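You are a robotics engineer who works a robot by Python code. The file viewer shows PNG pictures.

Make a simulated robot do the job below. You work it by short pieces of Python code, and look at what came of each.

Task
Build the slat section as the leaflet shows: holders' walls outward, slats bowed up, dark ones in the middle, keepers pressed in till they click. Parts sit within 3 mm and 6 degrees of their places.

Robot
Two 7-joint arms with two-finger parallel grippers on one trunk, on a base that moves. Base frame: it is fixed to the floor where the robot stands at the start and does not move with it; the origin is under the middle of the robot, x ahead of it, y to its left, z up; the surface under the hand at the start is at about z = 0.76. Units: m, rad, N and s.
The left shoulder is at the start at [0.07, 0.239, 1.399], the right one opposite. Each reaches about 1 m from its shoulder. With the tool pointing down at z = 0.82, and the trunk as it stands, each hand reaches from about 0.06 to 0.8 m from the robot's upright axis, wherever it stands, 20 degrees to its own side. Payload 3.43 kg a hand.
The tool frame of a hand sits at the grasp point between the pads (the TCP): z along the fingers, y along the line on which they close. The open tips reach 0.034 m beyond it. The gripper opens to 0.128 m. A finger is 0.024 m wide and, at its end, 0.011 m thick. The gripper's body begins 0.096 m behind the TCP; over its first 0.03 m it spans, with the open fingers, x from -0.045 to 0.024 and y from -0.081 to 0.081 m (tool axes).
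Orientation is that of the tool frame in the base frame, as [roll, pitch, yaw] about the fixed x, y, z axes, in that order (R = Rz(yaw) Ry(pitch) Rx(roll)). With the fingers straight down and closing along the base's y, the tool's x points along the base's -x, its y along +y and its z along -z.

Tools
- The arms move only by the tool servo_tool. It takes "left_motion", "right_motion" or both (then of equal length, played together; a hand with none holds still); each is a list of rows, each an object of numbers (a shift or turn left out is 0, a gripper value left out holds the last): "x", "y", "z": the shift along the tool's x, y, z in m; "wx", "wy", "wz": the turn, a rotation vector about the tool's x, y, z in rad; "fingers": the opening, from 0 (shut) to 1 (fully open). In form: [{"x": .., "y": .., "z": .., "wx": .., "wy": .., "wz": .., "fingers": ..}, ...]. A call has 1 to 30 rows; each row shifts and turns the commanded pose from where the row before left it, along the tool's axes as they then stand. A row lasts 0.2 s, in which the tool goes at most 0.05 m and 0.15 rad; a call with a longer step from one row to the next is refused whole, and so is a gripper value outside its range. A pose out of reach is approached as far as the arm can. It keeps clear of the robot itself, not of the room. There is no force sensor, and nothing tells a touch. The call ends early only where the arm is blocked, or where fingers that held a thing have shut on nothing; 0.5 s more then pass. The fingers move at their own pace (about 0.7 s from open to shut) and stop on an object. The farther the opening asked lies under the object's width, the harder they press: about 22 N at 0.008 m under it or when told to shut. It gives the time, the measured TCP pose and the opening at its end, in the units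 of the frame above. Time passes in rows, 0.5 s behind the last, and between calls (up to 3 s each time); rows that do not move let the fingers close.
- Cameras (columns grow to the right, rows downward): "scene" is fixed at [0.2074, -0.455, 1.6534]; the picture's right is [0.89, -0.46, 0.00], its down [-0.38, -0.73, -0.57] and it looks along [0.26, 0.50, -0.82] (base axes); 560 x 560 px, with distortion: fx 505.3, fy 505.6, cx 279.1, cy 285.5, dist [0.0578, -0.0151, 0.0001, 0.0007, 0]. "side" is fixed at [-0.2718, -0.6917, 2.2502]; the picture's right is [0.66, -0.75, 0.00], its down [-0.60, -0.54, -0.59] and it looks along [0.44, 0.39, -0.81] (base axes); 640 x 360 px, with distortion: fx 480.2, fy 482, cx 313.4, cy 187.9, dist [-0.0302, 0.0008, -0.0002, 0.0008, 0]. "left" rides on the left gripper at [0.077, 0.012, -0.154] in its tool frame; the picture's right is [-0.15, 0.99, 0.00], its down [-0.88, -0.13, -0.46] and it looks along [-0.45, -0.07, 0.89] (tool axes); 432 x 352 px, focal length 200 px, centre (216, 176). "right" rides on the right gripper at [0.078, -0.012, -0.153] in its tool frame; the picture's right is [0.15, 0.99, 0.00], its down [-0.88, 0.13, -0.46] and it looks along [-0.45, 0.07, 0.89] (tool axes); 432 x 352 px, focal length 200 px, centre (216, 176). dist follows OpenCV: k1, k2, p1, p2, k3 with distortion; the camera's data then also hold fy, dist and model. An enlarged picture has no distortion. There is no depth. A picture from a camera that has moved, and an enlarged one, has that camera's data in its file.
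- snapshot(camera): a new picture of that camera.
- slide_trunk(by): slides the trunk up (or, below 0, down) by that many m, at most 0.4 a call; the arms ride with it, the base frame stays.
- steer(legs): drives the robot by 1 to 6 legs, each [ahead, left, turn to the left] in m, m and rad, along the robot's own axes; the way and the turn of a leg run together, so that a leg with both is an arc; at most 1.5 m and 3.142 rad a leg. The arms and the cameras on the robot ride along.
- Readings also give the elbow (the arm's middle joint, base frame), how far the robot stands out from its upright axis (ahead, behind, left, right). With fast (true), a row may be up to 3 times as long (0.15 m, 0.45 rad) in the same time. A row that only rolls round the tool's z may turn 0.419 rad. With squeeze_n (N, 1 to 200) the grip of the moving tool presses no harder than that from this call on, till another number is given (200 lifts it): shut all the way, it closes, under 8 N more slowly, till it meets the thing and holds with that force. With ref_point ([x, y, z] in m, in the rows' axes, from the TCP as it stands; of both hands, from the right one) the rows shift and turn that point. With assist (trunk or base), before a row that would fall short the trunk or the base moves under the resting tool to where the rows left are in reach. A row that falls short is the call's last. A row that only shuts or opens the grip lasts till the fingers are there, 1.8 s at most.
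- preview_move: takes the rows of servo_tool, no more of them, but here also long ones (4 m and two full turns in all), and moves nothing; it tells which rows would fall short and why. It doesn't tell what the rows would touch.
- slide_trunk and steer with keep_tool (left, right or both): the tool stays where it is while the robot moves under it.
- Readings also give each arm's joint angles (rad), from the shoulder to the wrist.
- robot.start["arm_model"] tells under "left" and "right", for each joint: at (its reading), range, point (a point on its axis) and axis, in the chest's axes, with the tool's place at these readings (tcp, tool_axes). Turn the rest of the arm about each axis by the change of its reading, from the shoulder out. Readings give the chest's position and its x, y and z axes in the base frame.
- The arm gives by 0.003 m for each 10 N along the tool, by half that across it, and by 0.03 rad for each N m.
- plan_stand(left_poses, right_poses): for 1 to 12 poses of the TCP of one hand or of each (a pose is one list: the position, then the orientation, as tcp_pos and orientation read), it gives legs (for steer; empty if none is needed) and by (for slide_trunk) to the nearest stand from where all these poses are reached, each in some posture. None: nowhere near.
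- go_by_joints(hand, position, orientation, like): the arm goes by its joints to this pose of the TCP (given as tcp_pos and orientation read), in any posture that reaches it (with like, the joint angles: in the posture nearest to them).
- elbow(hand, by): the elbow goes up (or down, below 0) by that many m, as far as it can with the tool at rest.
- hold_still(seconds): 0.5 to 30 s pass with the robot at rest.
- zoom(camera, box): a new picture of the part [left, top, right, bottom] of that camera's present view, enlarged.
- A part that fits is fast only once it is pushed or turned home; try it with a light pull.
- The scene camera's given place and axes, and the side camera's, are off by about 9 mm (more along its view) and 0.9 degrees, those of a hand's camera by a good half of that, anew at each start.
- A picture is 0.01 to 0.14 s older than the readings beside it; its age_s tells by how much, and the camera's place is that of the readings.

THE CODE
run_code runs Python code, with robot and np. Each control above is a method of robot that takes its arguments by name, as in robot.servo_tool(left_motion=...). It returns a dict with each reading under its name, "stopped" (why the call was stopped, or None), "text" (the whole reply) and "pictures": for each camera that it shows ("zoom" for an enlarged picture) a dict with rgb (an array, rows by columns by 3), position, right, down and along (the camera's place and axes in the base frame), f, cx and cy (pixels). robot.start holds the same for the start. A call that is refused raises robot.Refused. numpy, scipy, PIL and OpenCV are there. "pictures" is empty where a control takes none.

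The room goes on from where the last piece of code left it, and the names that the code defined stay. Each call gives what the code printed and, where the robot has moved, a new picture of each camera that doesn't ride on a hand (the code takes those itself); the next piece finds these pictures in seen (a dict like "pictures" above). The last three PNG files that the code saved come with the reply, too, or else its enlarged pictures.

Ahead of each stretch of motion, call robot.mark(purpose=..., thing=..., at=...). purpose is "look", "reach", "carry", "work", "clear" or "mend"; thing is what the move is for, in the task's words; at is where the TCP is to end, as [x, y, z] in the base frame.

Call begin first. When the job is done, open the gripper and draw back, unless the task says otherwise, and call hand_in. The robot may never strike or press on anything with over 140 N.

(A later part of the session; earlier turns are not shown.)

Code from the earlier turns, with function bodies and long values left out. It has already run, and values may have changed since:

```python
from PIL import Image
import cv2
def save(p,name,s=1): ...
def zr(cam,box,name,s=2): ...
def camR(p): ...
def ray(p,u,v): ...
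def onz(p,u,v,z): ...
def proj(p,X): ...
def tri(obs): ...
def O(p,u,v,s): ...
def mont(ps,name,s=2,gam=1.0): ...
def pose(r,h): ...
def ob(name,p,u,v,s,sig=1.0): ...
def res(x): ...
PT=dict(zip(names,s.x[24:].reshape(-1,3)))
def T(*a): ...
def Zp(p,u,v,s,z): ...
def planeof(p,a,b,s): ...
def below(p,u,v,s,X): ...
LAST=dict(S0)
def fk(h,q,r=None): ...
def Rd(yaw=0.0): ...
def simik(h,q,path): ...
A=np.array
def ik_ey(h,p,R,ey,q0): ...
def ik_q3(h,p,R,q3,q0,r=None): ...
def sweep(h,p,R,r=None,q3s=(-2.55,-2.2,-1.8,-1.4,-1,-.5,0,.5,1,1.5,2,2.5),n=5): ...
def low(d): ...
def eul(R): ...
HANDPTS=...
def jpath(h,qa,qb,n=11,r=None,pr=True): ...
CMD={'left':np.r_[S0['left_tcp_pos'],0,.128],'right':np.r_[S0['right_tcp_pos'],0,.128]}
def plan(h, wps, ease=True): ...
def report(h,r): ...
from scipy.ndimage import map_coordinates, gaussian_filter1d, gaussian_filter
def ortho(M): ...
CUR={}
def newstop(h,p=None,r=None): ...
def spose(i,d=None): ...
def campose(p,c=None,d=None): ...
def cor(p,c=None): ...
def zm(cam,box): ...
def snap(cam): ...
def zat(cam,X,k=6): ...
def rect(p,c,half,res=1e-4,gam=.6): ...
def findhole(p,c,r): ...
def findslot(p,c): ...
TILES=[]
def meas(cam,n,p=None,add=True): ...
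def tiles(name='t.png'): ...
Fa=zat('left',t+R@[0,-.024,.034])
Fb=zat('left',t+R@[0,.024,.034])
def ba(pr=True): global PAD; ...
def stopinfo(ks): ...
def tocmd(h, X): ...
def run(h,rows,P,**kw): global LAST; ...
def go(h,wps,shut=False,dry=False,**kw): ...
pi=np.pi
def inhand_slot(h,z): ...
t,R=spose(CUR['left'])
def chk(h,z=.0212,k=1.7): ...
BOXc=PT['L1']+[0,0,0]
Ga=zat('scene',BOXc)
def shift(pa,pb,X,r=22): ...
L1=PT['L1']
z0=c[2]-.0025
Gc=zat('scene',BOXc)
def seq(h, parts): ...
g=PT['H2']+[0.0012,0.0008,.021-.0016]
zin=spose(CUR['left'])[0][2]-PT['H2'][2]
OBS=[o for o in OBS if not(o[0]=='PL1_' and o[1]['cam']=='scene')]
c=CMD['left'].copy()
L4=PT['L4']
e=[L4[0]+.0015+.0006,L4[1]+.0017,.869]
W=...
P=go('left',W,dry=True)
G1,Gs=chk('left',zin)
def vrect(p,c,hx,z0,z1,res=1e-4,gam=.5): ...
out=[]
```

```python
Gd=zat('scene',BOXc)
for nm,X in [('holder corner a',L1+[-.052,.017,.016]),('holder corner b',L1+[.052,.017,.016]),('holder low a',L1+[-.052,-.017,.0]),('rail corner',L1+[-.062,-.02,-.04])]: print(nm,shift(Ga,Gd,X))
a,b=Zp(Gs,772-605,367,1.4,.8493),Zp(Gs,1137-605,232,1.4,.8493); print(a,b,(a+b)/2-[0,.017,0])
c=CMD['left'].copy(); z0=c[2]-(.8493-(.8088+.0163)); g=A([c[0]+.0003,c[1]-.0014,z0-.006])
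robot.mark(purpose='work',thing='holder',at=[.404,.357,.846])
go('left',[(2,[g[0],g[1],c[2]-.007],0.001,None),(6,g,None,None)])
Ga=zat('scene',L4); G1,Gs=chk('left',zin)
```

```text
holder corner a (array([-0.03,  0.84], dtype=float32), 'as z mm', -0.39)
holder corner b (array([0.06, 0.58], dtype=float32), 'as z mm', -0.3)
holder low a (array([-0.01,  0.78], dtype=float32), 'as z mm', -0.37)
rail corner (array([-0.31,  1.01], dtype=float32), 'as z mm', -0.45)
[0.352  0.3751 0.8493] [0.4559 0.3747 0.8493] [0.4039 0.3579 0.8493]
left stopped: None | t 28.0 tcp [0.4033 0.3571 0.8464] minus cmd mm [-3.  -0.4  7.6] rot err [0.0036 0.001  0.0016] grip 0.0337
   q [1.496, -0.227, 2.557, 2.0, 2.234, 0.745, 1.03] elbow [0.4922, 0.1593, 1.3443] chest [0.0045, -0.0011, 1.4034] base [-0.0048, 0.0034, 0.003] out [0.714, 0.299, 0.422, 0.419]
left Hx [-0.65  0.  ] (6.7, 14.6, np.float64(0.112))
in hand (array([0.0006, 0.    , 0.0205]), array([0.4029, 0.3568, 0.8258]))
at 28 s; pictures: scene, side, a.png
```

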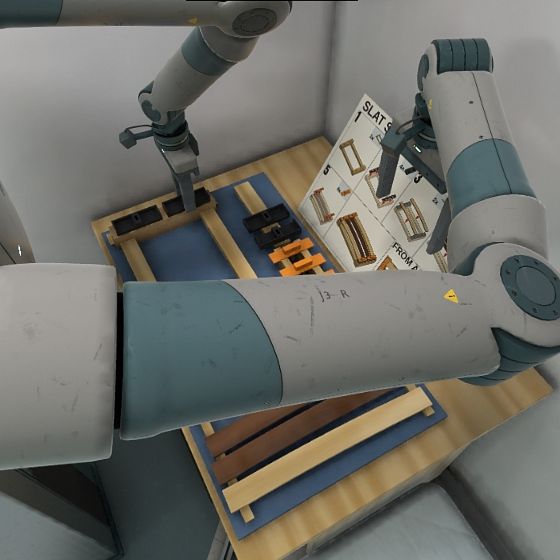

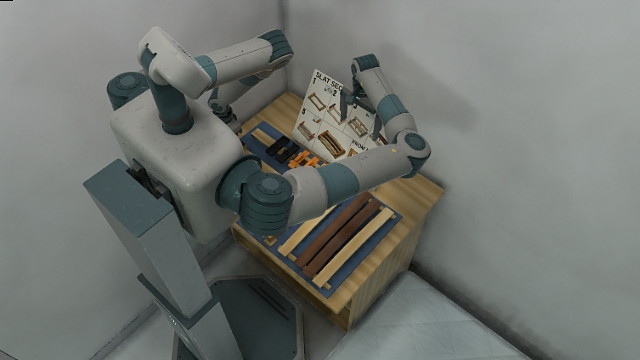

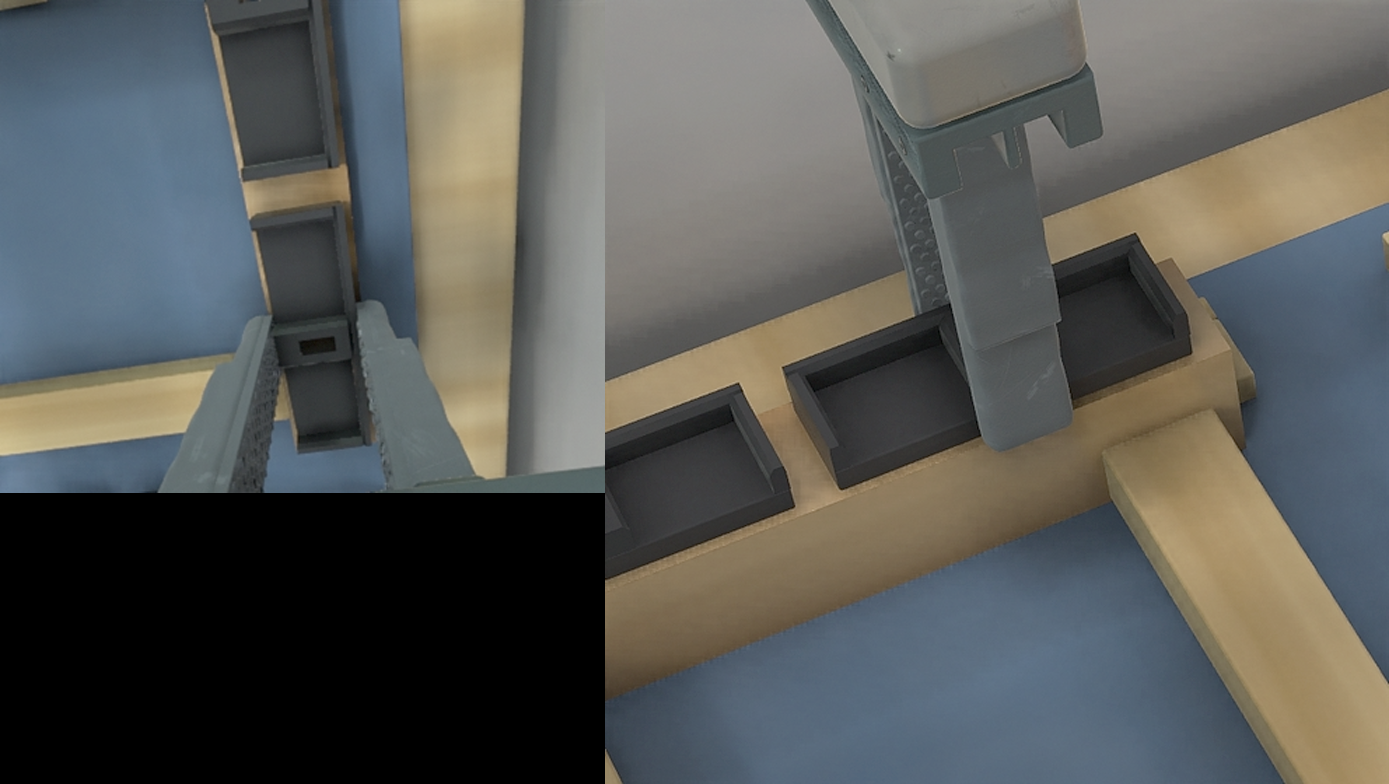

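```python
def shift(pa,pb,X,r=22):
    ua=proj(cor(pa),X); ub=proj(cor(pb),X); u,v=ua.round().astype(int); u2,v2=ub.round().astype(int)
    f=lambda p,u,v:cv2.GaussianBlur((p['rgb'][v-r:v+r,u-r:u+r]/255.).mean(-1).astype(np.float32),(0,0),1)
    M=np.eye(2,3,dtype=np.float32)
    try: _,M=cv2.findTransformECC(f(pa,u,v),f(pb,u2,v2),M,cv2.MOTION_TRANSLATION,(3,100,1e-6),None,3)
    except cv2.error: return None
    dz=proj(cor(pa),A(X)+[0,0,.001])-ua; d=M[:,2]+(A([u2,v2])-ub)-(A([u,v])-ua)
    return d.round(2),'as z mm',round(float(d@dz/(dz@dz)),2)
c=CMD['left'].copy()
go('left',[(3,[c[0],c[1],z0+.002],None,None)])
Gb=zat('scene',L4)
for nm,X in [('holder corner a',L4+[-.052,.017,.016]),('holder corner b',L4+[.052,.017,.016]),('holder low a',L4+[-.052,-.017,.0]),('other holder',L1+[.052,.017,.016]),('bar',L4+[.02,-.02,-.018])]: print(nm,shift(Ga,Gb,X))
mont([Ga,Gb],'a.png',1,.7)
_=simik('left',LAST['left_joint angles'],[(A([.42,.355,z]),Rd()) for z in (.95,1.1,1.2,1.3)])
sweep('right',(.551,.2472,.82),Rd(),low(.12),q3s=(-2,-1.8,-1.6,-1.4));sweep('right',(.404,-.012,.89),Rd(-pi),low(.12),q3s=(-2,-1.8,-1.6,-1.4))
sweep('right',(.259,.173,.92),Rd(-pi/2),low(.12),q3s=(-2,-1.8,-1.6,-1.4));sweep('right',(.41,-.26,.92),Rd(-pi),low(.12),q3s=(-2,-1.8,-1.6,-1.4))
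```

```text
left stopped: None | t 29.1 tcp [0.4034 0.3587 0.8472] minus cmd mm [-2.9  1.2  0.4] rot err [0.0046 0.001  0.0016] grip 0.0337
   q [1.501, -0.232, 2.555, 2.011, 2.238, 0.749, 1.028] elbow [0.4892, 0.1573, 1.3455] chest [0.0066, -0.001, 1.4022] base [-0.0048, 0.0034, 0.003] out [0.714, 0.299, 0.422, 0.418]
holder corner a (array([-1.25, -4.55]), 'as z mm', 2.45)
holder corner b (array([-1.02, -4.36]), 'as z mm', 2.34)
holder low a (array([ 0.08, -0.99]), 'as z mm', 0.5)
other holder (array([ 0.03, -0.01]), 'as z mm', 0.0)
bar (array([-0.11,  0.03]), 'as z mm', -0.01)
[0.42  0.355 0.95 ] q [ 1.74 -0.25  2.54  2.15  2.03  0.72  1.11] elbow [0.489 0.152 1.448] err 0.0
[0.42  0.355 1.1  ] q [ 2.11 -0.28  2.48  2.32  1.63  0.7   1.32] elbow [0.441 0.138 1.595] err 0.0
[0.42  0.355 1.2  ] q [ 2.32 -0.37  2.37  2.33  1.27  0.8   1.59] elbow [0.385 0.107 1.663] err 0.0
[0.42  0.355 1.3  ] q [ 2.55 -0.4   2.33  2.27  0.91  0.92  1.86] elbow [0.315 0.095 1.725] err 0.0
right (0.551, 0.2472, 0.82)
    [ 1.35 -0.4  -2.    0.89 -1.51  1.18 -1.82] [ 0.441 -0.046  1.183]
    [ 1.25 -0.36 -1.8   0.89 -1.74  1.3  -1.83] [ 0.437 -0.057  1.151]
    [ 1.15 -0.35 -1.6   0.89 -1.95  1.42 -1.86] [ 0.426 -0.061  1.119]
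    [ 1.05 -0.36 -1.4   0.89 -2.17  1.53 -1.92] [ 0.41  -0.058  1.09 ]
right (0.404, -0.012, 0.89)
    [ 1.53  0.25 -2.    2.14 -1.85  1.23  1.95] [ 0.491 -0.315  1.248]
    [ 1.35  0.31 -1.8   2.14 -1.91  1.44  1.88] [ 0.476 -0.338  1.18 ]
    [ 1.17  0.33 -1.6   2.14 -1.98  1.64  1.8 ] [ 0.452 -0.347  1.115]
    [ 0.99  0.32 -1.4   2.14 -2.06  1.83  1.71] [ 0.42  -0.342  1.054]
right (0.259, 0.173, 0.92)
    [ 1.7  -0.38 -2.    2.02 -1.67  1.09  0.82] [ 0.455 -0.053  1.314]
    [ 1.35 -0.27 -1.8   2.02 -1.83  1.51  0.74] [ 0.463 -0.095  1.185]
    [ 1.04 -0.23 -1.6   2.02 -2.01  1.87  0.61] [ 0.422 -0.11   1.071]
right (0.41, -0.26, 0.92)
    [ 1.57  0.96 -2.    2.36 -1.89  1.27  1.45] [ 0.34  -0.572  1.265]
    [ 1.41  0.99 -1.8   2.36  1.25 -1.38 -1.73] [ 0.327 -0.579  1.23 ]
    [ 1.25  1.   -1.6   2.36 -1.91  1.48  1.37] [ 0.314 -0.582  1.196]
    [ 1.09  0.99 -1.4   2.36 -1.92  1.58  1.34] [ 0.302 -0.58   1.163]
at 29 s; pictures: scene, side, a.png
```

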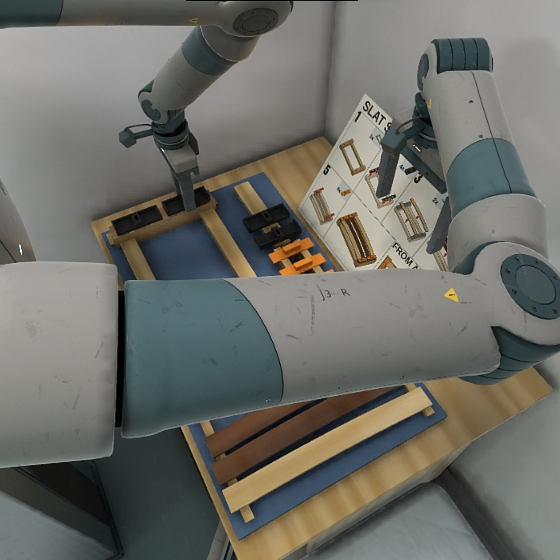

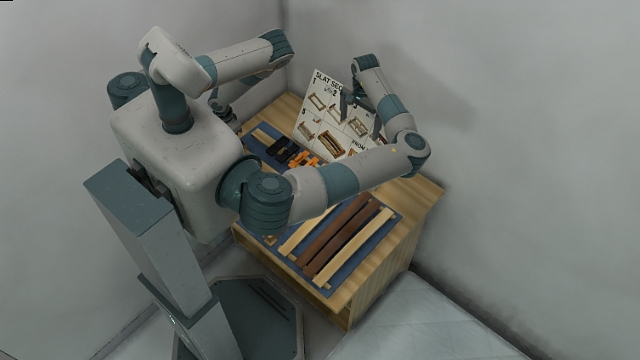

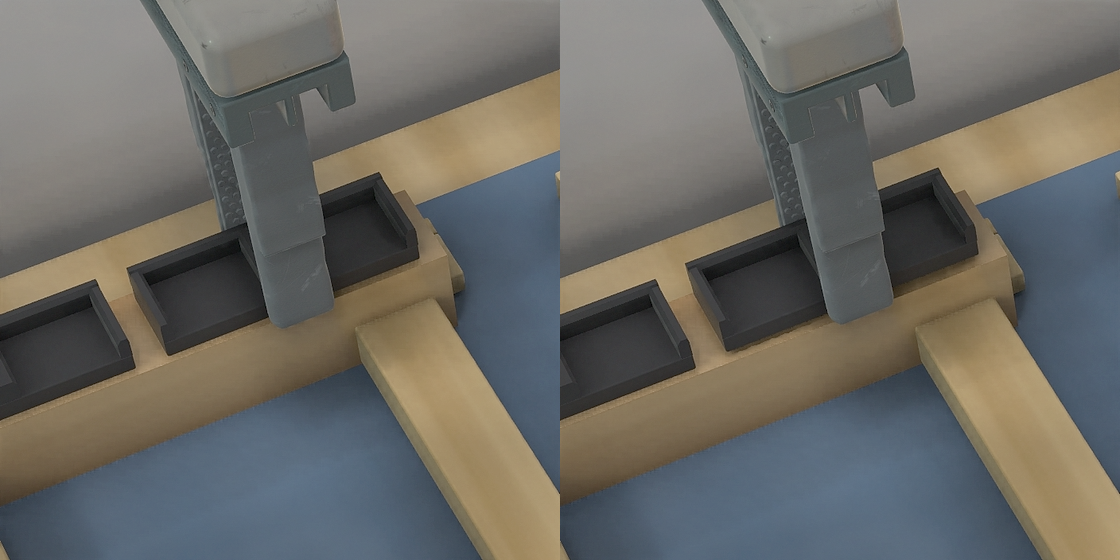

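```python
c=CMD['left'].copy()
go('left',[(4,[c[0],c[1],z0-.012],None,None)])
Gc=zat('scene',L4)
for nm,X in [('holder corner a',L4+[-.052,.017,.016]),('holder corner b',L4+[.052,.017,.016]),('other holder',L1+[.052,.017,.016]),('bar',L4+[.02,-.02,-.018]),('hand',L4+[-.02,-.08,.133])]: print(nm,shift(Ga,Gc,X))
print(inhand_slot('left',zin))
out=[vrect(p,X+[0,-.0172,.0164],.064,-.024,.004)[0] for p,X in ((Gc,L4),(zat('scene',L1),L1))]
Image.fromarray(np.vstack(out)).save('a.png')
p=zat('left',(L1+L4)/2+[0,0,.008],4); mont([p],'b.png',2,.6)
```

```text
left stopped: None | t 30.3 tcp [0.4038 0.357  0.843 ] minus cmd mm [-2.5 -0.5 10.2] rot err [0.0066 0.003  0.0016] grip 0.034
   q [1.489, -0.23, 2.555, 1.991, 2.236, 0.742, 1.038] elbow [0.4893, 0.1564, 1.3423] chest [0.0033, -0.0021, 1.4027] base [-0.0049, 0.0034, 0.003] out [0.714, 0.299, 0.421, 0.419]
holder corner a (array([-0.32,  0.34]), 'as z mm', -0.12)
holder corner b (array([-0.39,  0.6 ]), 'as z mm', -0.27)
other holder (array([-0.01,  0.02]), 'as z mm', -0.01)
bar (array([0.08, 0.49]), 'as z mm', -0.27)
hand (array([1.44, 5.48]), 'as z mm', -2.53)
left Hx [ 0.2 -0.1] (6.8, 14.8, np.float64(0.111))
(array([-0.0002, -0.0001,  0.0205]), array([0.4046, 0.3563, 0.8225]))
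at 30 s; pictures: scene, side, a.png, b.png
```

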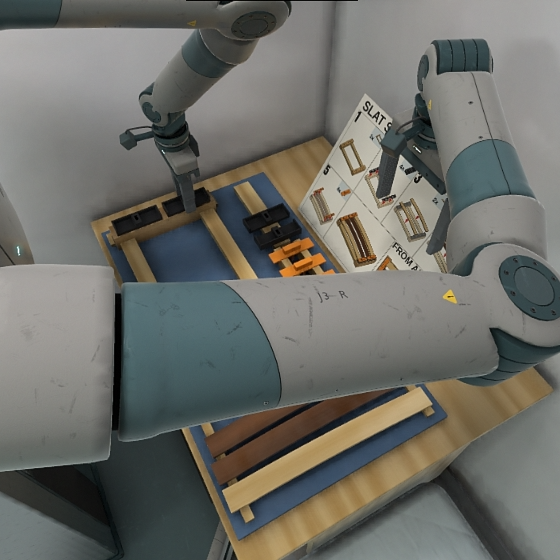

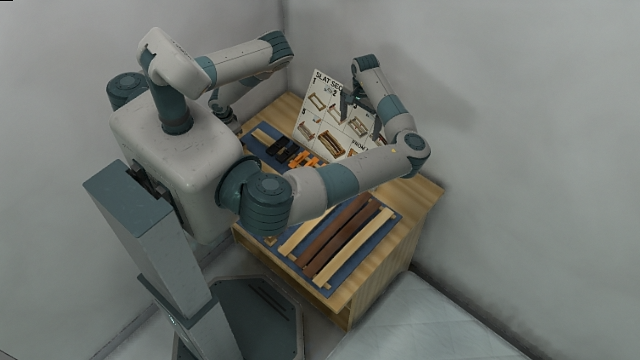

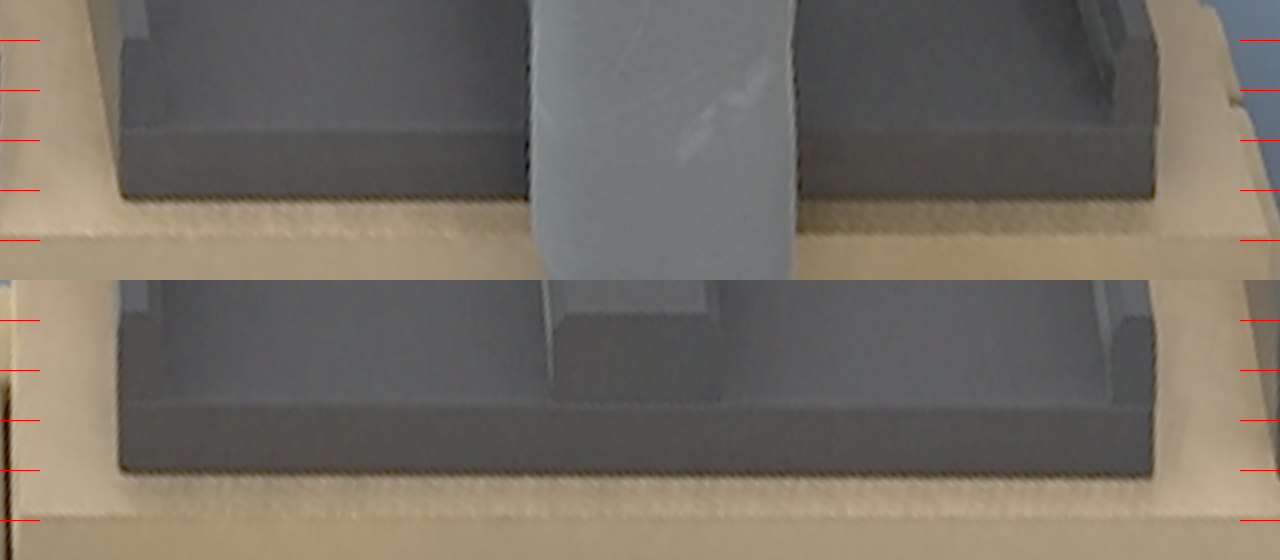

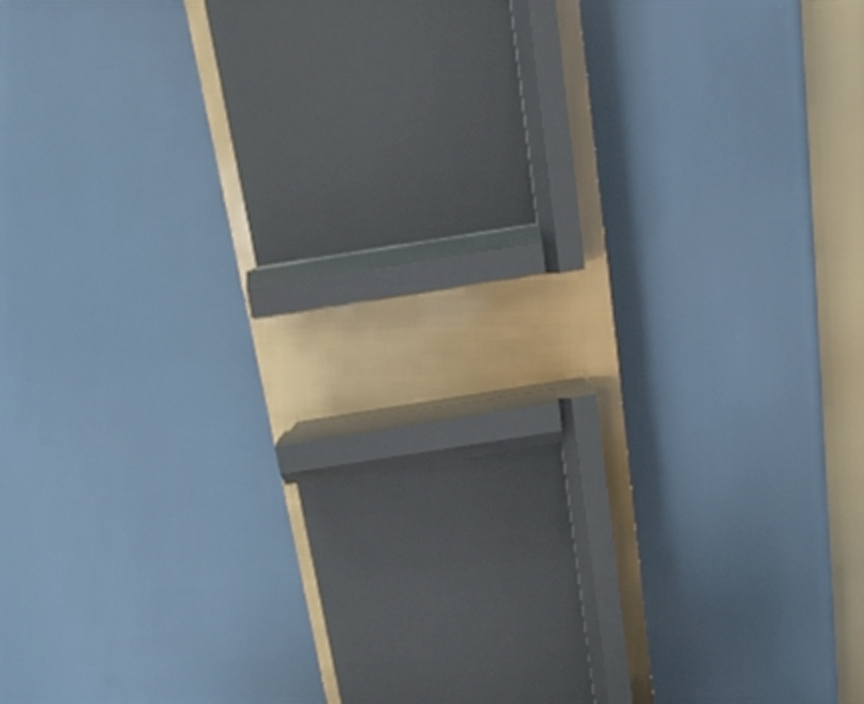

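```python
c=CMD['left'].copy()
robot.mark(purpose='clear',thing='holder',at=[.42,.36,1.30])
run('left',*seq('left',[[(1,[c[0],c[1],z0-.003],None,None)],.048,[(2,[c[0],c[1],.885],None,None),(11,[.42,.36,1.30],0,None)]]))
PT['PL4_']=PT['L4']+[0,0,.0168]
for n in ('PL4_',): meas('scene',n); meas('left',n)
for n in ('PL1_','H3','H4','R0','R1','R2','R3','R4','R5'): meas('left',n)
ba(False); print(PT['PL4_']-PT['L4'],PT['PL1_']-PT['L1']); TILES.clear()
g=PT['H4']
W=[(4,[.60,.06,1.0],0,.09),(6,[g[0],g[1],.868],0,.048)]
P=go('right',W,dry=True); _=simik('right',LAST['right_joint angles'],[(v[:3],Rd(v[3])) for v in P[2::4]])
robot.mark(purpose='reach',thing='holder',at=[g[0],g[1],.82])
go('right',W)
for n in ('H3','H4','R5','PL4_'): meas('right',n,add=n!='PL4_')
t,R=spose(CUR['right'])
Fa=zat('right',t+R@[0,-.024,.034]);Fb=zat('right',t+R@[0,.024,.034])
mont([Fa,Fb],'a.png',1.5,.7); mont([snap('right')],'b.png',1.5,.7); tiles()
```

```text
Traceback (most recent call last):
  File "code34", line 4, in <module>
    run('left',*seq('left',[[(1,[c[0],c[1],z0-.003],None,None)],.048,[(2,[c[0],c[1],.885],None,None),(11,[.42,.36,1.30],0,None)]]))
    ~~~^^^^^^^^^^^^^^^^^^^^^^^^^^^^^^^^^^^^^^^^^^^^^^^^^^^^^^^^^^^^^^^^^^^^^^^^^^^^^^^^^^^^^^^^^^^^^^^^^^^^^^^^^^^^^^^^^^^^^^^^^^^^
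  File "code22", line 9, in run
    assert 'every row is in reach' in pv,pv
           ^^^^^^^^^^^^^^^^^^^^^^^^^^^^^
AssertionError: left hand would fall short: row 12 (row 12: the arm would meet the robot's body; short by 0.029 m and 0.0 rad; another posture of the arm reaches the last pose; with assist the robot looks for a place from which the rows are in reach)
at 30 s; pictures: scene, side
```

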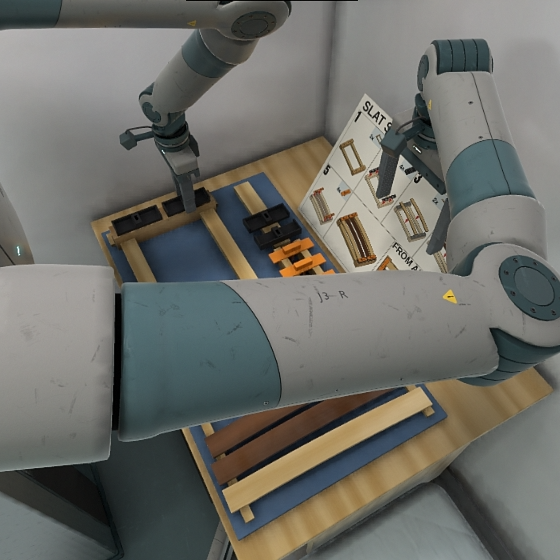

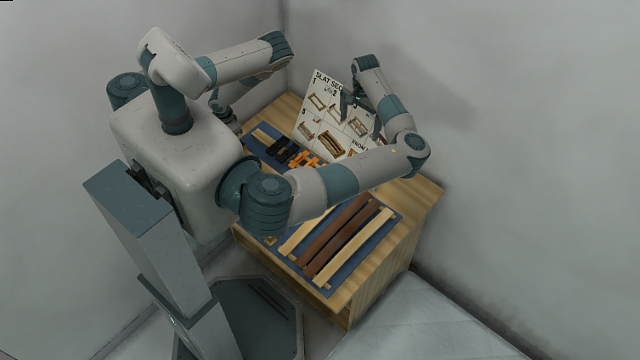

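```python
c=CMD['left'].copy()
for e in ([.55,.36,1.25],[.62,.365,1.25],[.68,.365,1.2],[.68,.365,1.15]):
    rows,P=seq('left',[[(1,[c[0],c[1],z0-.003],None,None)],.048,[(2,[c[0],c[1],.885],None,None),(12,e,0,None)]])
    print(e,robot.preview_move(left_motion=rows)['text']); _=simik('left',LAST['left_joint angles'],[(A(e),Rd())])
```

```text
[0.55, 0.36, 1.25] every row is in reach
[0.55 0.36 1.25] q [ 2.25 -0.37  2.3   1.89  1.02  1.03  2.02] elbow [0.396 0.104 1.644] err 0.0
[0.62, 0.365, 1.25] every row is in reach
[0.62  0.365 1.25 ] q [ 2.16 -0.32  2.28  1.64  0.98  1.12  2.17] elbow [0.422 0.125 1.617] err 0.0
[0.68, 0.365, 1.2] every row is in reach
[0.68  0.365 1.2  ] q [ 2.01 -0.27  2.28  1.41  1.    1.13  2.29] elbow [0.455 0.148 1.565] err 0.0
[0.68, 0.365, 1.15] every row is in reach
[0.68  0.365 1.15 ] q [ 1.95 -0.26  2.31  1.42  1.05  1.06  2.26] elbow [0.466 0.151 1.537] err 0.0
at 30 s; pictures: scene, side
```

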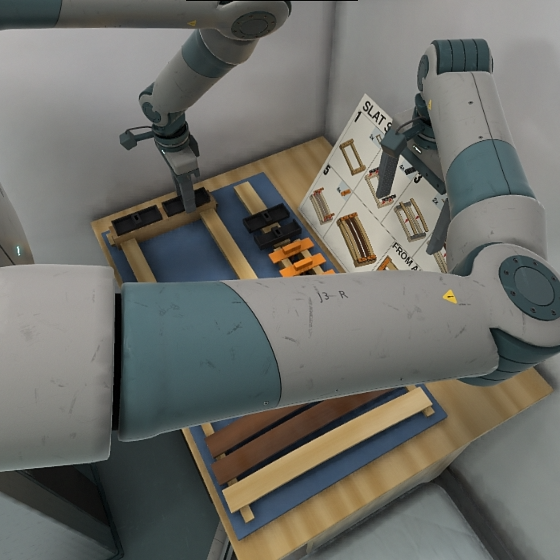

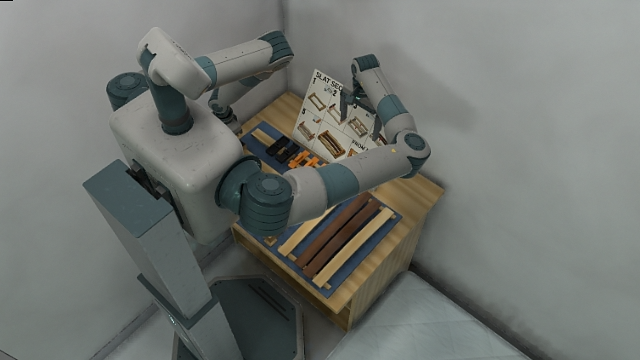

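```python
e=[.65,.365,1.23]
robot.mark(purpose='clear',thing='holder',at=e)
run('left',*seq('left',[[(1,[c[0],c[1],z0-.003],None,None)],.048,[(2,[c[0],c[1],.885],None,None),(12,e,0,None)]]))
PT['PL4_']=PT['L4']+[0,0,.0168]
for n in ('PL4_','PL1_'): meas('scene',n,add=False)
g=PT['H4']
W=[(4,[.60,.06,1.0],0,.09),(6,[g[0],g[1],.868],0,.048)]
robot.mark(purpose='reach',thing='holder',at=[g[0],g[1],.82])
go('right',W)
for n in ('H3','H4','R5'): meas('right',n)
t,R=spose(CUR['right'])
Fa=zat('right',t+R@[0,-.024,.034]);Fb=zat('right',t+R@[0,.024,.034])
mont([Fa,Fb],'a.png',1.5,.7); mont([snap('right')],'b.png',1.5,.7); tiles()
```

```text
left stopped: None | t 34.2 tcp [0.6484 0.3645 1.2309] minus cmd mm [-1.6 -0.5  0.9] rot err [-0.0026  0.002   0.0016] grip 0.0478
   q [2.107, -0.325, 2.255, 1.58, 1.018, 1.136, 2.192] elbow [0.4343, 0.1255, 1.5951] chest [0.0075, -0.0005, 1.4024] base [-0.0048, 0.0034, 0.003] out [0.714, 0.299, 0.43, 0.418]
scene PL4_ [-0.05 -0.1 ] (6.7, 14.6, np.float64(0.154))
scene PL1_ [ 0.05 -0.2 ] (6.5, 14.6, np.float64(0.149))
right stopped: None | t 37.6 tcp [0.5481 0.193  0.8689] minus cmd mm [-2.5  0.8  0.9] rot err [ 0.0036 -0.001  -0.0026] grip 0.0481
   q [1.019, -0.222, -1.574, 0.995, -2.096, 1.379, -1.871] elbow [0.4213, -0.1122, 1.1868] chest [0.0064, 0.002, 1.4011] base [-0.0048, 0.0034, 0.003] out [0.705, 0.299, 0.431, 0.31]
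right H3 [-1.   -0.95] (6.6, 14.5, np.float64(0.101))
right H4 [-1.05 -0.75] (6.7, 14.5, np.float64(0.108))
Traceback (most recent call last):
  File "code36", line 11, in <module>
    for n in ('H3','H4','R5'): meas('right',n)
                               ~~~~^^^^^^^^^^^
  File "code20", line 74, in meas
    X,q,im=findhole(p,PT[n],.008 if n[1] in '14' else .0042) if n[0] in 'LR' else findslot(p,PT[n])
           ~~~~~~~~^^^^^^^^^^^^^^^^^^^^^^^^^^^^^^^^^^^^^^^^^
  File "code20", line 59, in findhole
    (cy,cx),(a,b),_=cv2.fitEllipse(cs); return A([c[0]+xs[0]+cx*1e-4,c[1]+ys[0]+cy*1e-4,c[2]]),(round(a*.1,2),round(b*.1,2)),im
                    ~~~~~~~~~~~~~~^^^^
cv2.error: OpenCV(4.12.0) /io/opencv/modules/imgproc/src/shapedescr.cpp:361: error: (-201:Incorrect size of input array) There should be at least 5 points to fit the ellipse in function 'fitEllipseNoDirect'
at 38 s; pictures: scene, side, 176_zoom.png, 177_zoom.png, 178_zoom.png
```

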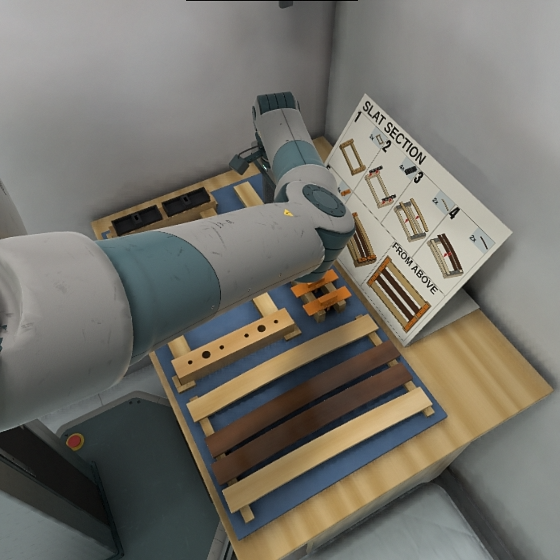

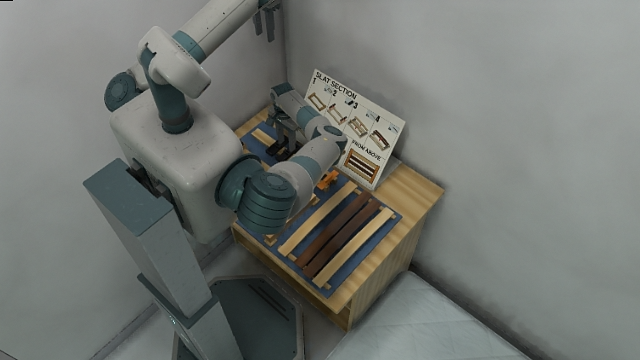

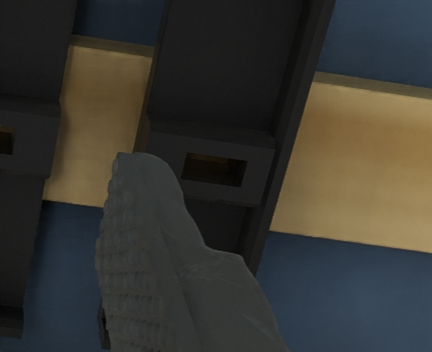

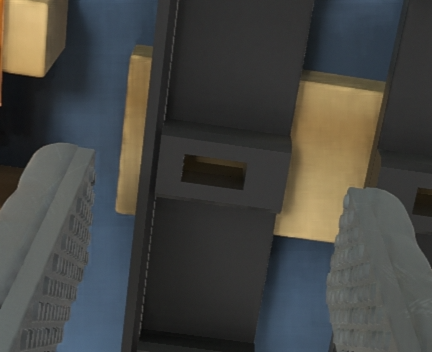

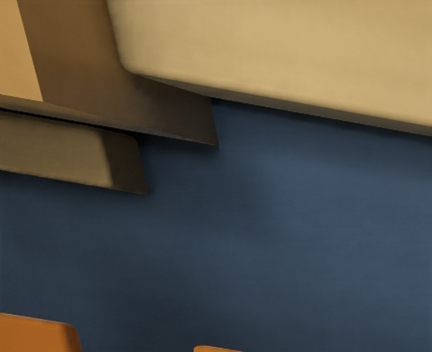

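```python
for k in range(6): meas('scene',f'R{k}')
t,R=spose(CUR['right'])
Fa=zat('right',t+R@[0,-.024,.034]);Fb=zat('right',t+R@[0,.024,.034])
mont([Fa,Fb],'a.png',1.5,.7); TILES.clear()
SA=zat('scene',[.24,-.17,.783],4); SB=zat('scene',[.585,-.17,.783],4.4); SM=zat('scene',[.41,-.17,.8],4); SMd=zat('side',[.41,-.17,.8],3.2)
mont([SA,SB],'b.png',1.5,.7)
LF=zm('scene',[290,90,520,350]); mont([LF],'c.png',1.7)
```

```text
scene R0 [ 0.17 -0.23] (8.48, 8.52)
scene R1 [ 0.15 -0.26] (15.91, 16.05)
scene R2 [ 0.09 -0.26] (8.5, 8.53)
scene R3 [ 0.08 -0.29] (8.45, 8.55)
scene R4 [ 0.08 -0.44] (15.95, 16.05)
scene R5 [ 0.05 -0.36] (8.49, 8.53)
at 38 s; pictures: a.png, b.png, c.png
```

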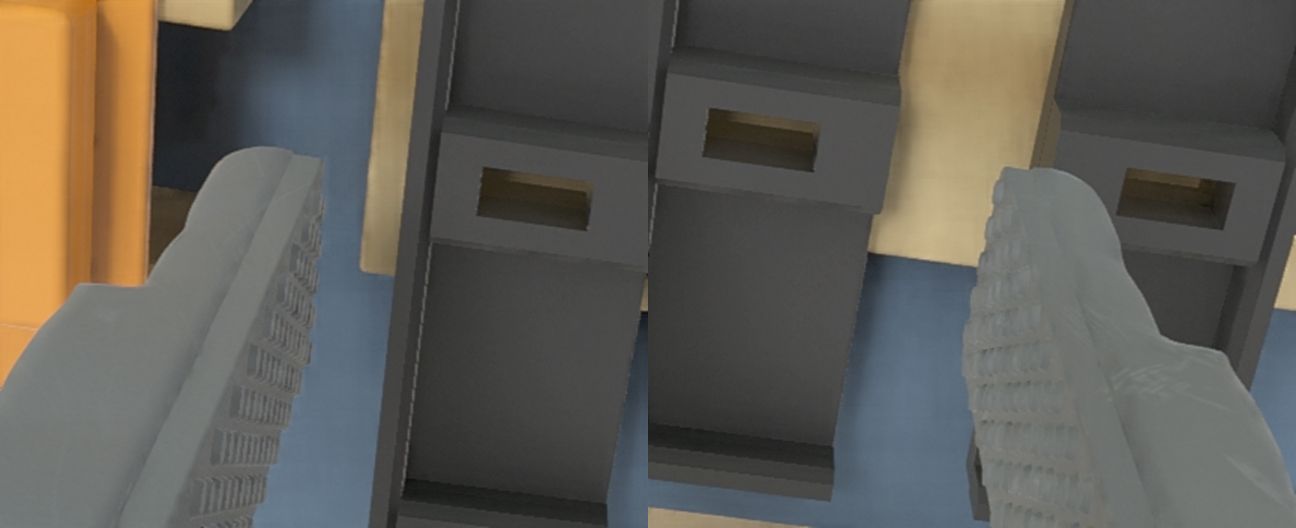

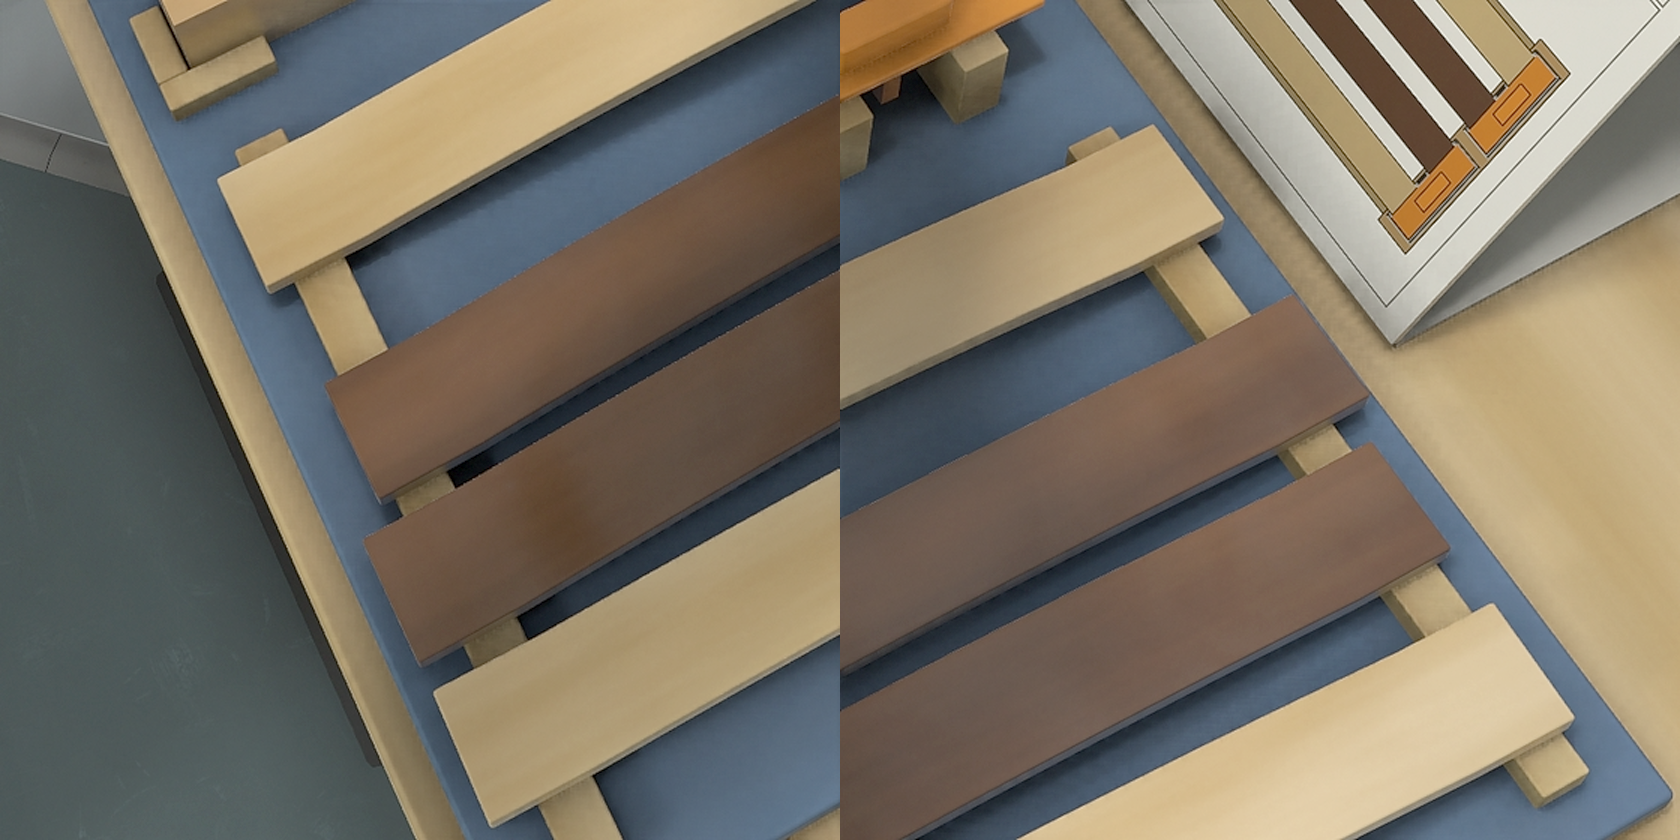

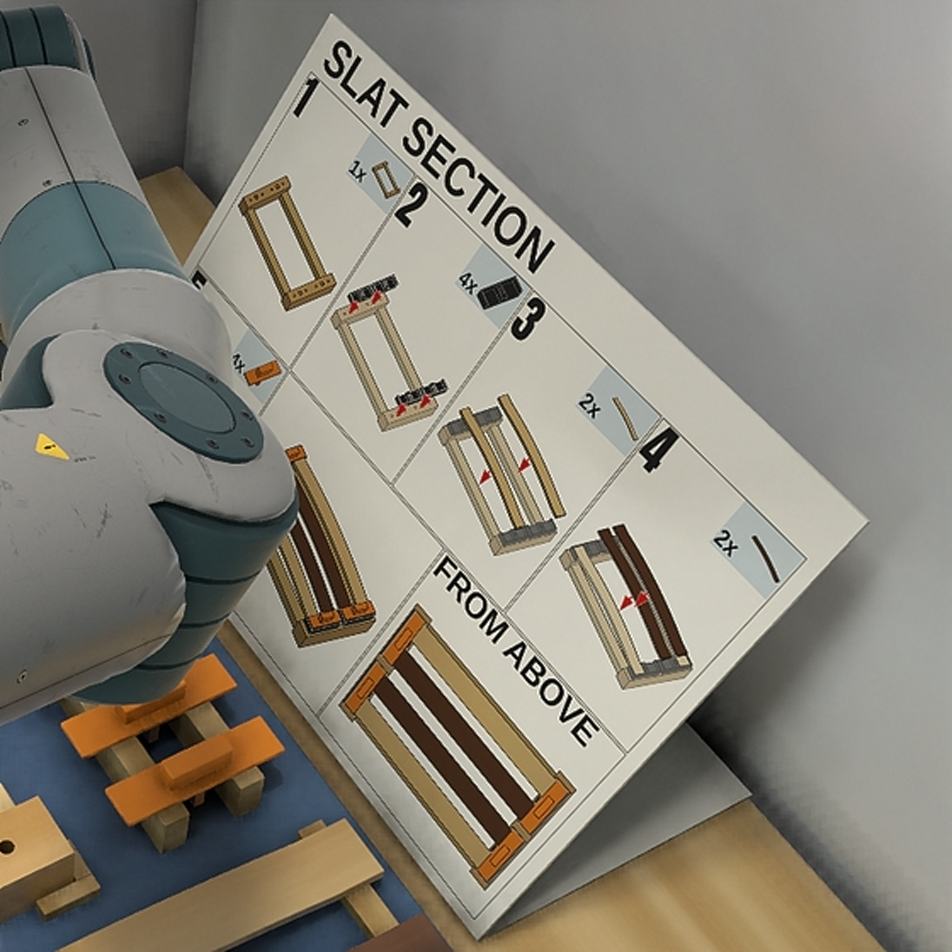

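```python
i=CUR['right']
ob((i,1,-1),Fa,322,157,1.5,1.5); ob((i,1,1),Fb,1002-648,166,1.5,1.5)
ba(); stopinfo([1,i])
g=tocmd('right',PT['H4']+[0,0,.0205]); print(g)
robot.mark(purpose='reach',thing='holder',at=list(g))
go('right',[(4,g,0.002,None)],shut=True)
meas('right','H3'); ba(False); stopinfo([CUR['right']]); zin=spose(CUR['right'])[0][2]-PT['H4'][2]; print(zin)
INH,X=inhand_slot('right',zin); print(INH,X,PT['H4']); TILES.clear()
t,R=spose(CUR['right']); mont([zat('right',t+R@[0.015,0,.025],2.2)],'a.png',1.5,.7)
```

```text
rms 0.26 []
scene [-0.0053  0.0055  0.0177 -0.0012 -0.0049 -0.0041] sd [0.0017 0.0017 0.0015 0.002  0.0018 0.0016]
side [-0.0121 -0.006   0.0031 -0.0022  0.0007 -0.006 ] sd [0.0026 0.0025 0.002  0.0046 0.0048 0.0036]
left [-0.0023  0.0016  0.0018 -0.0004  0.0031 -0.0023] sd [0.0022 0.0017 0.0014 0.0004 0.0005 0.0005]
right [-0.0059  0.0095 -0.      0.005   0.0063  0.0017] sd [0.0031 0.0022 0.0016 0.0005 0.0007 0.0007]
pad [0.0117 0.0007]
1 right [ 0.6612 -0.0582  1.0553] -cmd [ 0.2 -0.6 -0.4] rot-cmd [ 0.0011  0.0004 -0.0003] tcp read [-0.2  0.6  0.4] cam read [ 0.1 -0.7 -0.5] drot [ 0.0005 -0.0001  0.    ]
15 right [0.5496 0.1926 0.8695] -cmd [-1.   0.4  1.5] rot-cmd [ 0.0027 -0.001  -0.0028] tcp read [-1.5  0.4 -0.6] cam read [ 0.1 -1.4 -0.3] drot [ 0.0002 -0.0002 -0.    ]
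[0.5515 0.1917 0.8187]
right stopped: None | t 39.6 tcp [0.5504 0.1925 0.8204] minus cmd mm [-1.1  0.8  1.7] rot err [ 0.0016  0.004  -0.0026] grip 0.0335
   q [0.962, -0.269, -1.606, 0.829, -2.105, 1.281, -1.953] elbow [0.3979, -0.0948, 1.1696] chest [0.0062, 0.0021, 1.4012] base [-0.0048, 0.0034, 0.003] out [0.704, 0.299, 0.431, 0.312]
right H3 [-0.5   0.75] (6.6, 14.7, np.float64(0.135))
rms 0.26 []
16 right [0.55   0.1919 0.8202] -cmd [-1.5  0.1  1.5] rot-cmd [ 0.0016  0.0036 -0.0031] tcp read [0.4 0.6 0.2] cam read [-1.2  0.5 -0.2] drot [-0.     -0.     -0.0001]
0.02053349987539732
right Hx [0.4  0.05] (6.4, 14.5, np.float64(0.136))
[-0.0004  0.0001  0.0205] [0.5504 0.1919 0.7997] [0.5504 0.1922 0.7997]
at 40 s; pictures: scene, side, a.png
```

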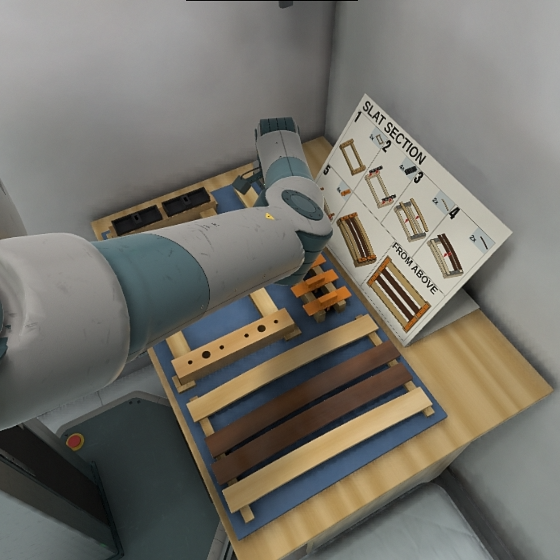

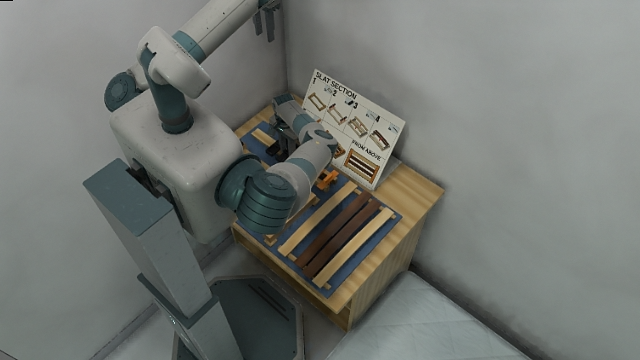

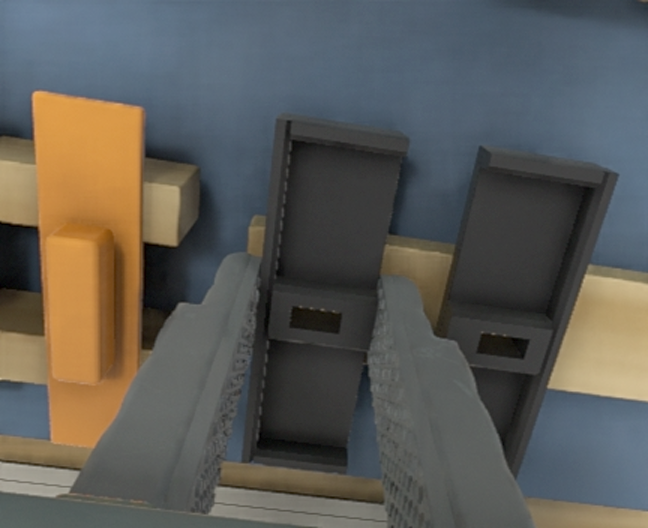

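```python
# rail end corners as extra marks, seen now from the scene camera
def edge_off(p,a,b,n,w=.003,sign=0,ch=None,gam=.6,res=5e-5):
    # offset (along n) of the strongest edge near the segment a-b
    a,b,n=A(a),A(b),A(n); ss=np.linspace(0,1,40); ds=np.arange(-w,w,res)
    G=a+ss[:,None,None]*(b-a)+ds[None,:,None]*n; uv=proj(cor(p),G)-.5; im=(p['rgb']/255.)**gam
    H,W=im.shape[:2]; ok=((uv>=0)&(uv<=[W-1,H-1])).all((1,2))
    if ok.sum()<5: return np.nan,0
    pr=np.stack([map_coordinates(im[...,k],[uv[ok][...,1],uv[ok][...,0]],order=1).mean(0) for k in range(3)],-1)
    g=gaussian_filter1d(pr,3,axis=0,order=1); g=np.abs(g).sum(1) if ch is None else g@A(ch)
    k=g.argmax(); return float(ds[k]),float(g[k])
RB=[-1,0,1]
def railend(p,c,sx,x0=.054):
    return A([edge_off(p,c+[sx*.062,-.012,0],c+[sx*.062,.016,0],[sx,0,0],.002)[0],edge_off(p,c+[sx*x0,.02,0],c+[sx*.06,.02,0],[0,1,0],.002)[0],edge_off(p,c+[sx*x0,-.02,0],c+[sx*.06,-.02,0],[0,-1,0],.002)[0]])*1e3
for n,sx in (('R1',-1),('R4',1)): print(n,railend(zat('scene',PT[n]+[sx*.05,0,0]),PT[n],sx))
c=CMD['right'].copy(); R1=PT['R1']; e=A([R1[0]+.0015-.0004,R1[1]-.0002,.869])
robot.mark(purpose='carry',thing='holder',at=[R1[0],R1[1],.846])
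go('right',[(3,[c[0],c[1],.866],0.002,None),(3,[.49,.15,.892],None,None),(5,[.335,.02,.888],None,None),(3,e,None,None)])
INH,X=inhand_slot('right',zin); print(INH,X,PT['R1']); TILES.clear()
p=zat('right',R1+[-.058,0,0],4); print(railend(p,R1,-1)); t,R=spose(CUR['right'])
mont([zat('right',t+R@[0.0,0,.025],1.5),p],'a.png',1.6,.7); mont([zat('scene',t+R@[0,0,.04]),zat('side',t+R@[0,0,.04])],'b.png',1,.7)
```

```text
R1 [-0.1  0.1 -0. ]
R4 [-0.05 -0.    0.05]
right stopped: None | t 43.4 tcp [ 0.2885 -0.0129  0.869 ] minus cmd mm [-0.  -0.3  0. ] rot err [ 0.0016  0.004  -0.0026] grip 0.0335
   q [0.812, 0.312, -1.772, 2.15, -2.407, 1.634, -1.253] elbow [0.3675, -0.3403, 1.1087] chest [0.0049, 0.0003, 1.4016] base [-0.0048, 0.0034, 0.003] out [0.704, 0.299, 0.43, 0.413]
right Hx [0.35 0.  ] (6.5, 14.6, np.float64(0.11))
[-0.0003  0.      0.0205] [ 0.2882 -0.0126  0.8487] [ 0.2874 -0.0124  0.8086]
[ 1.55  0.1  -0.3 ]
at 43 s; pictures: scene, side, a.png, b.png
```

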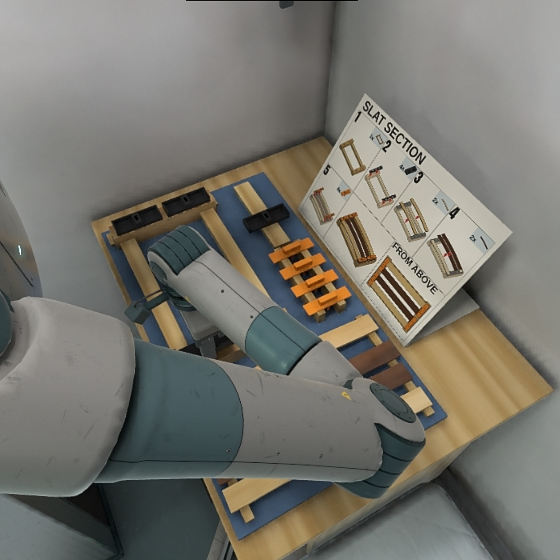

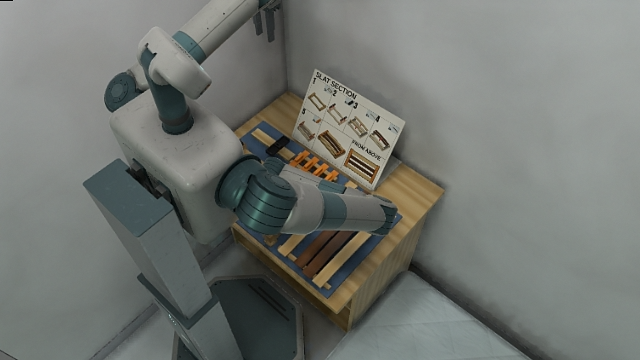

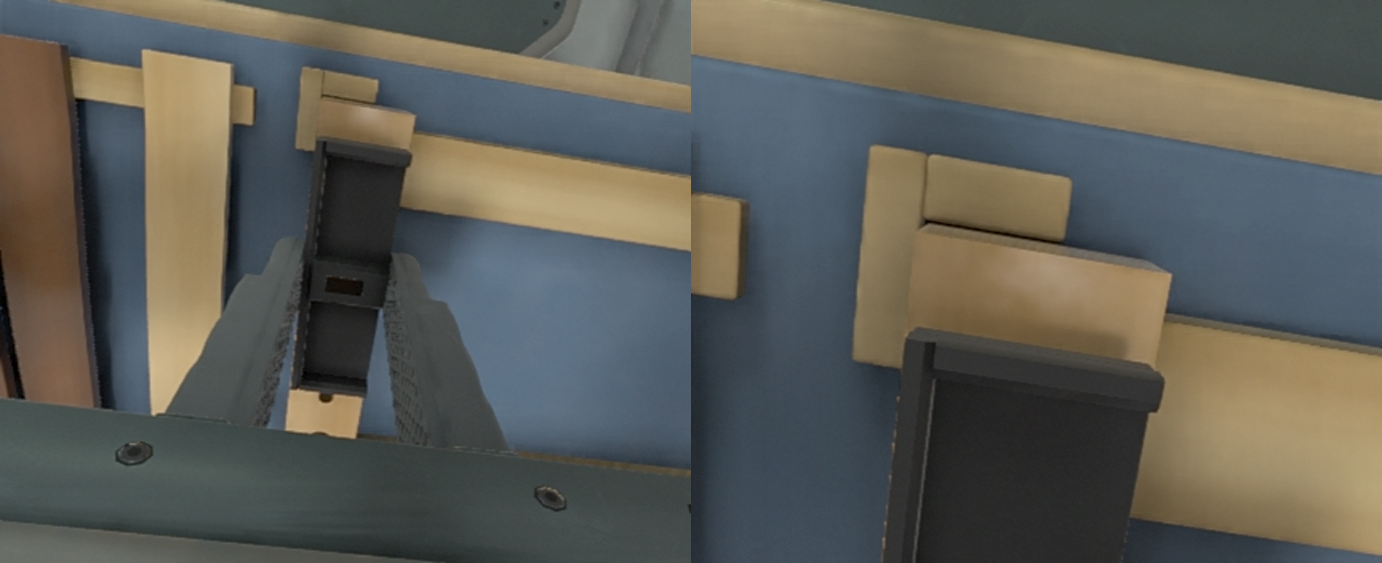

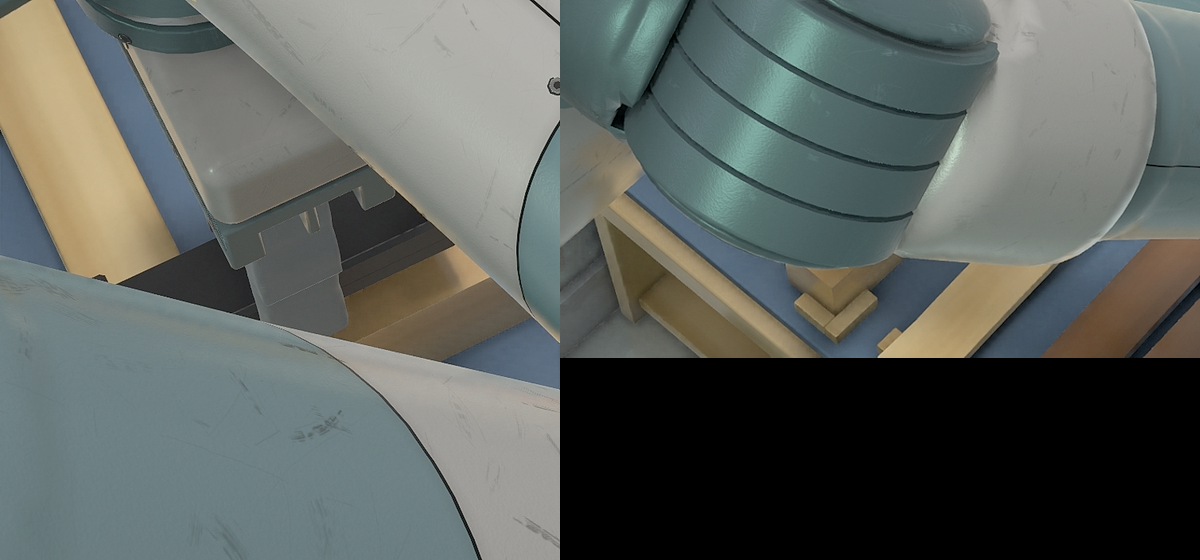

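```python
a,b=Zp(p,227,232,1.6,R1[2]),Zp(p,480,273,1.6,R1[2]); print(a-R1,b-R1)
meas('right','R3',add=False); tiles()
im,xs,ys=rect(p,R1+[-.062,0,0],(.008,.026)); im=(im*255).astype(np.uint8).copy()
for y in (60,460): cv2.drawMarker(im,(y,80),(255,0,0),0,20)
mont([im],'a.png',2)
```

```text
[-0.0621 -0.0192  0.    ] [-0.0622  0.02    0.    ]
right R3 [-6.    0.02] (14.52, 22.52)
at 43 s; pictures: t.png, a.png
```

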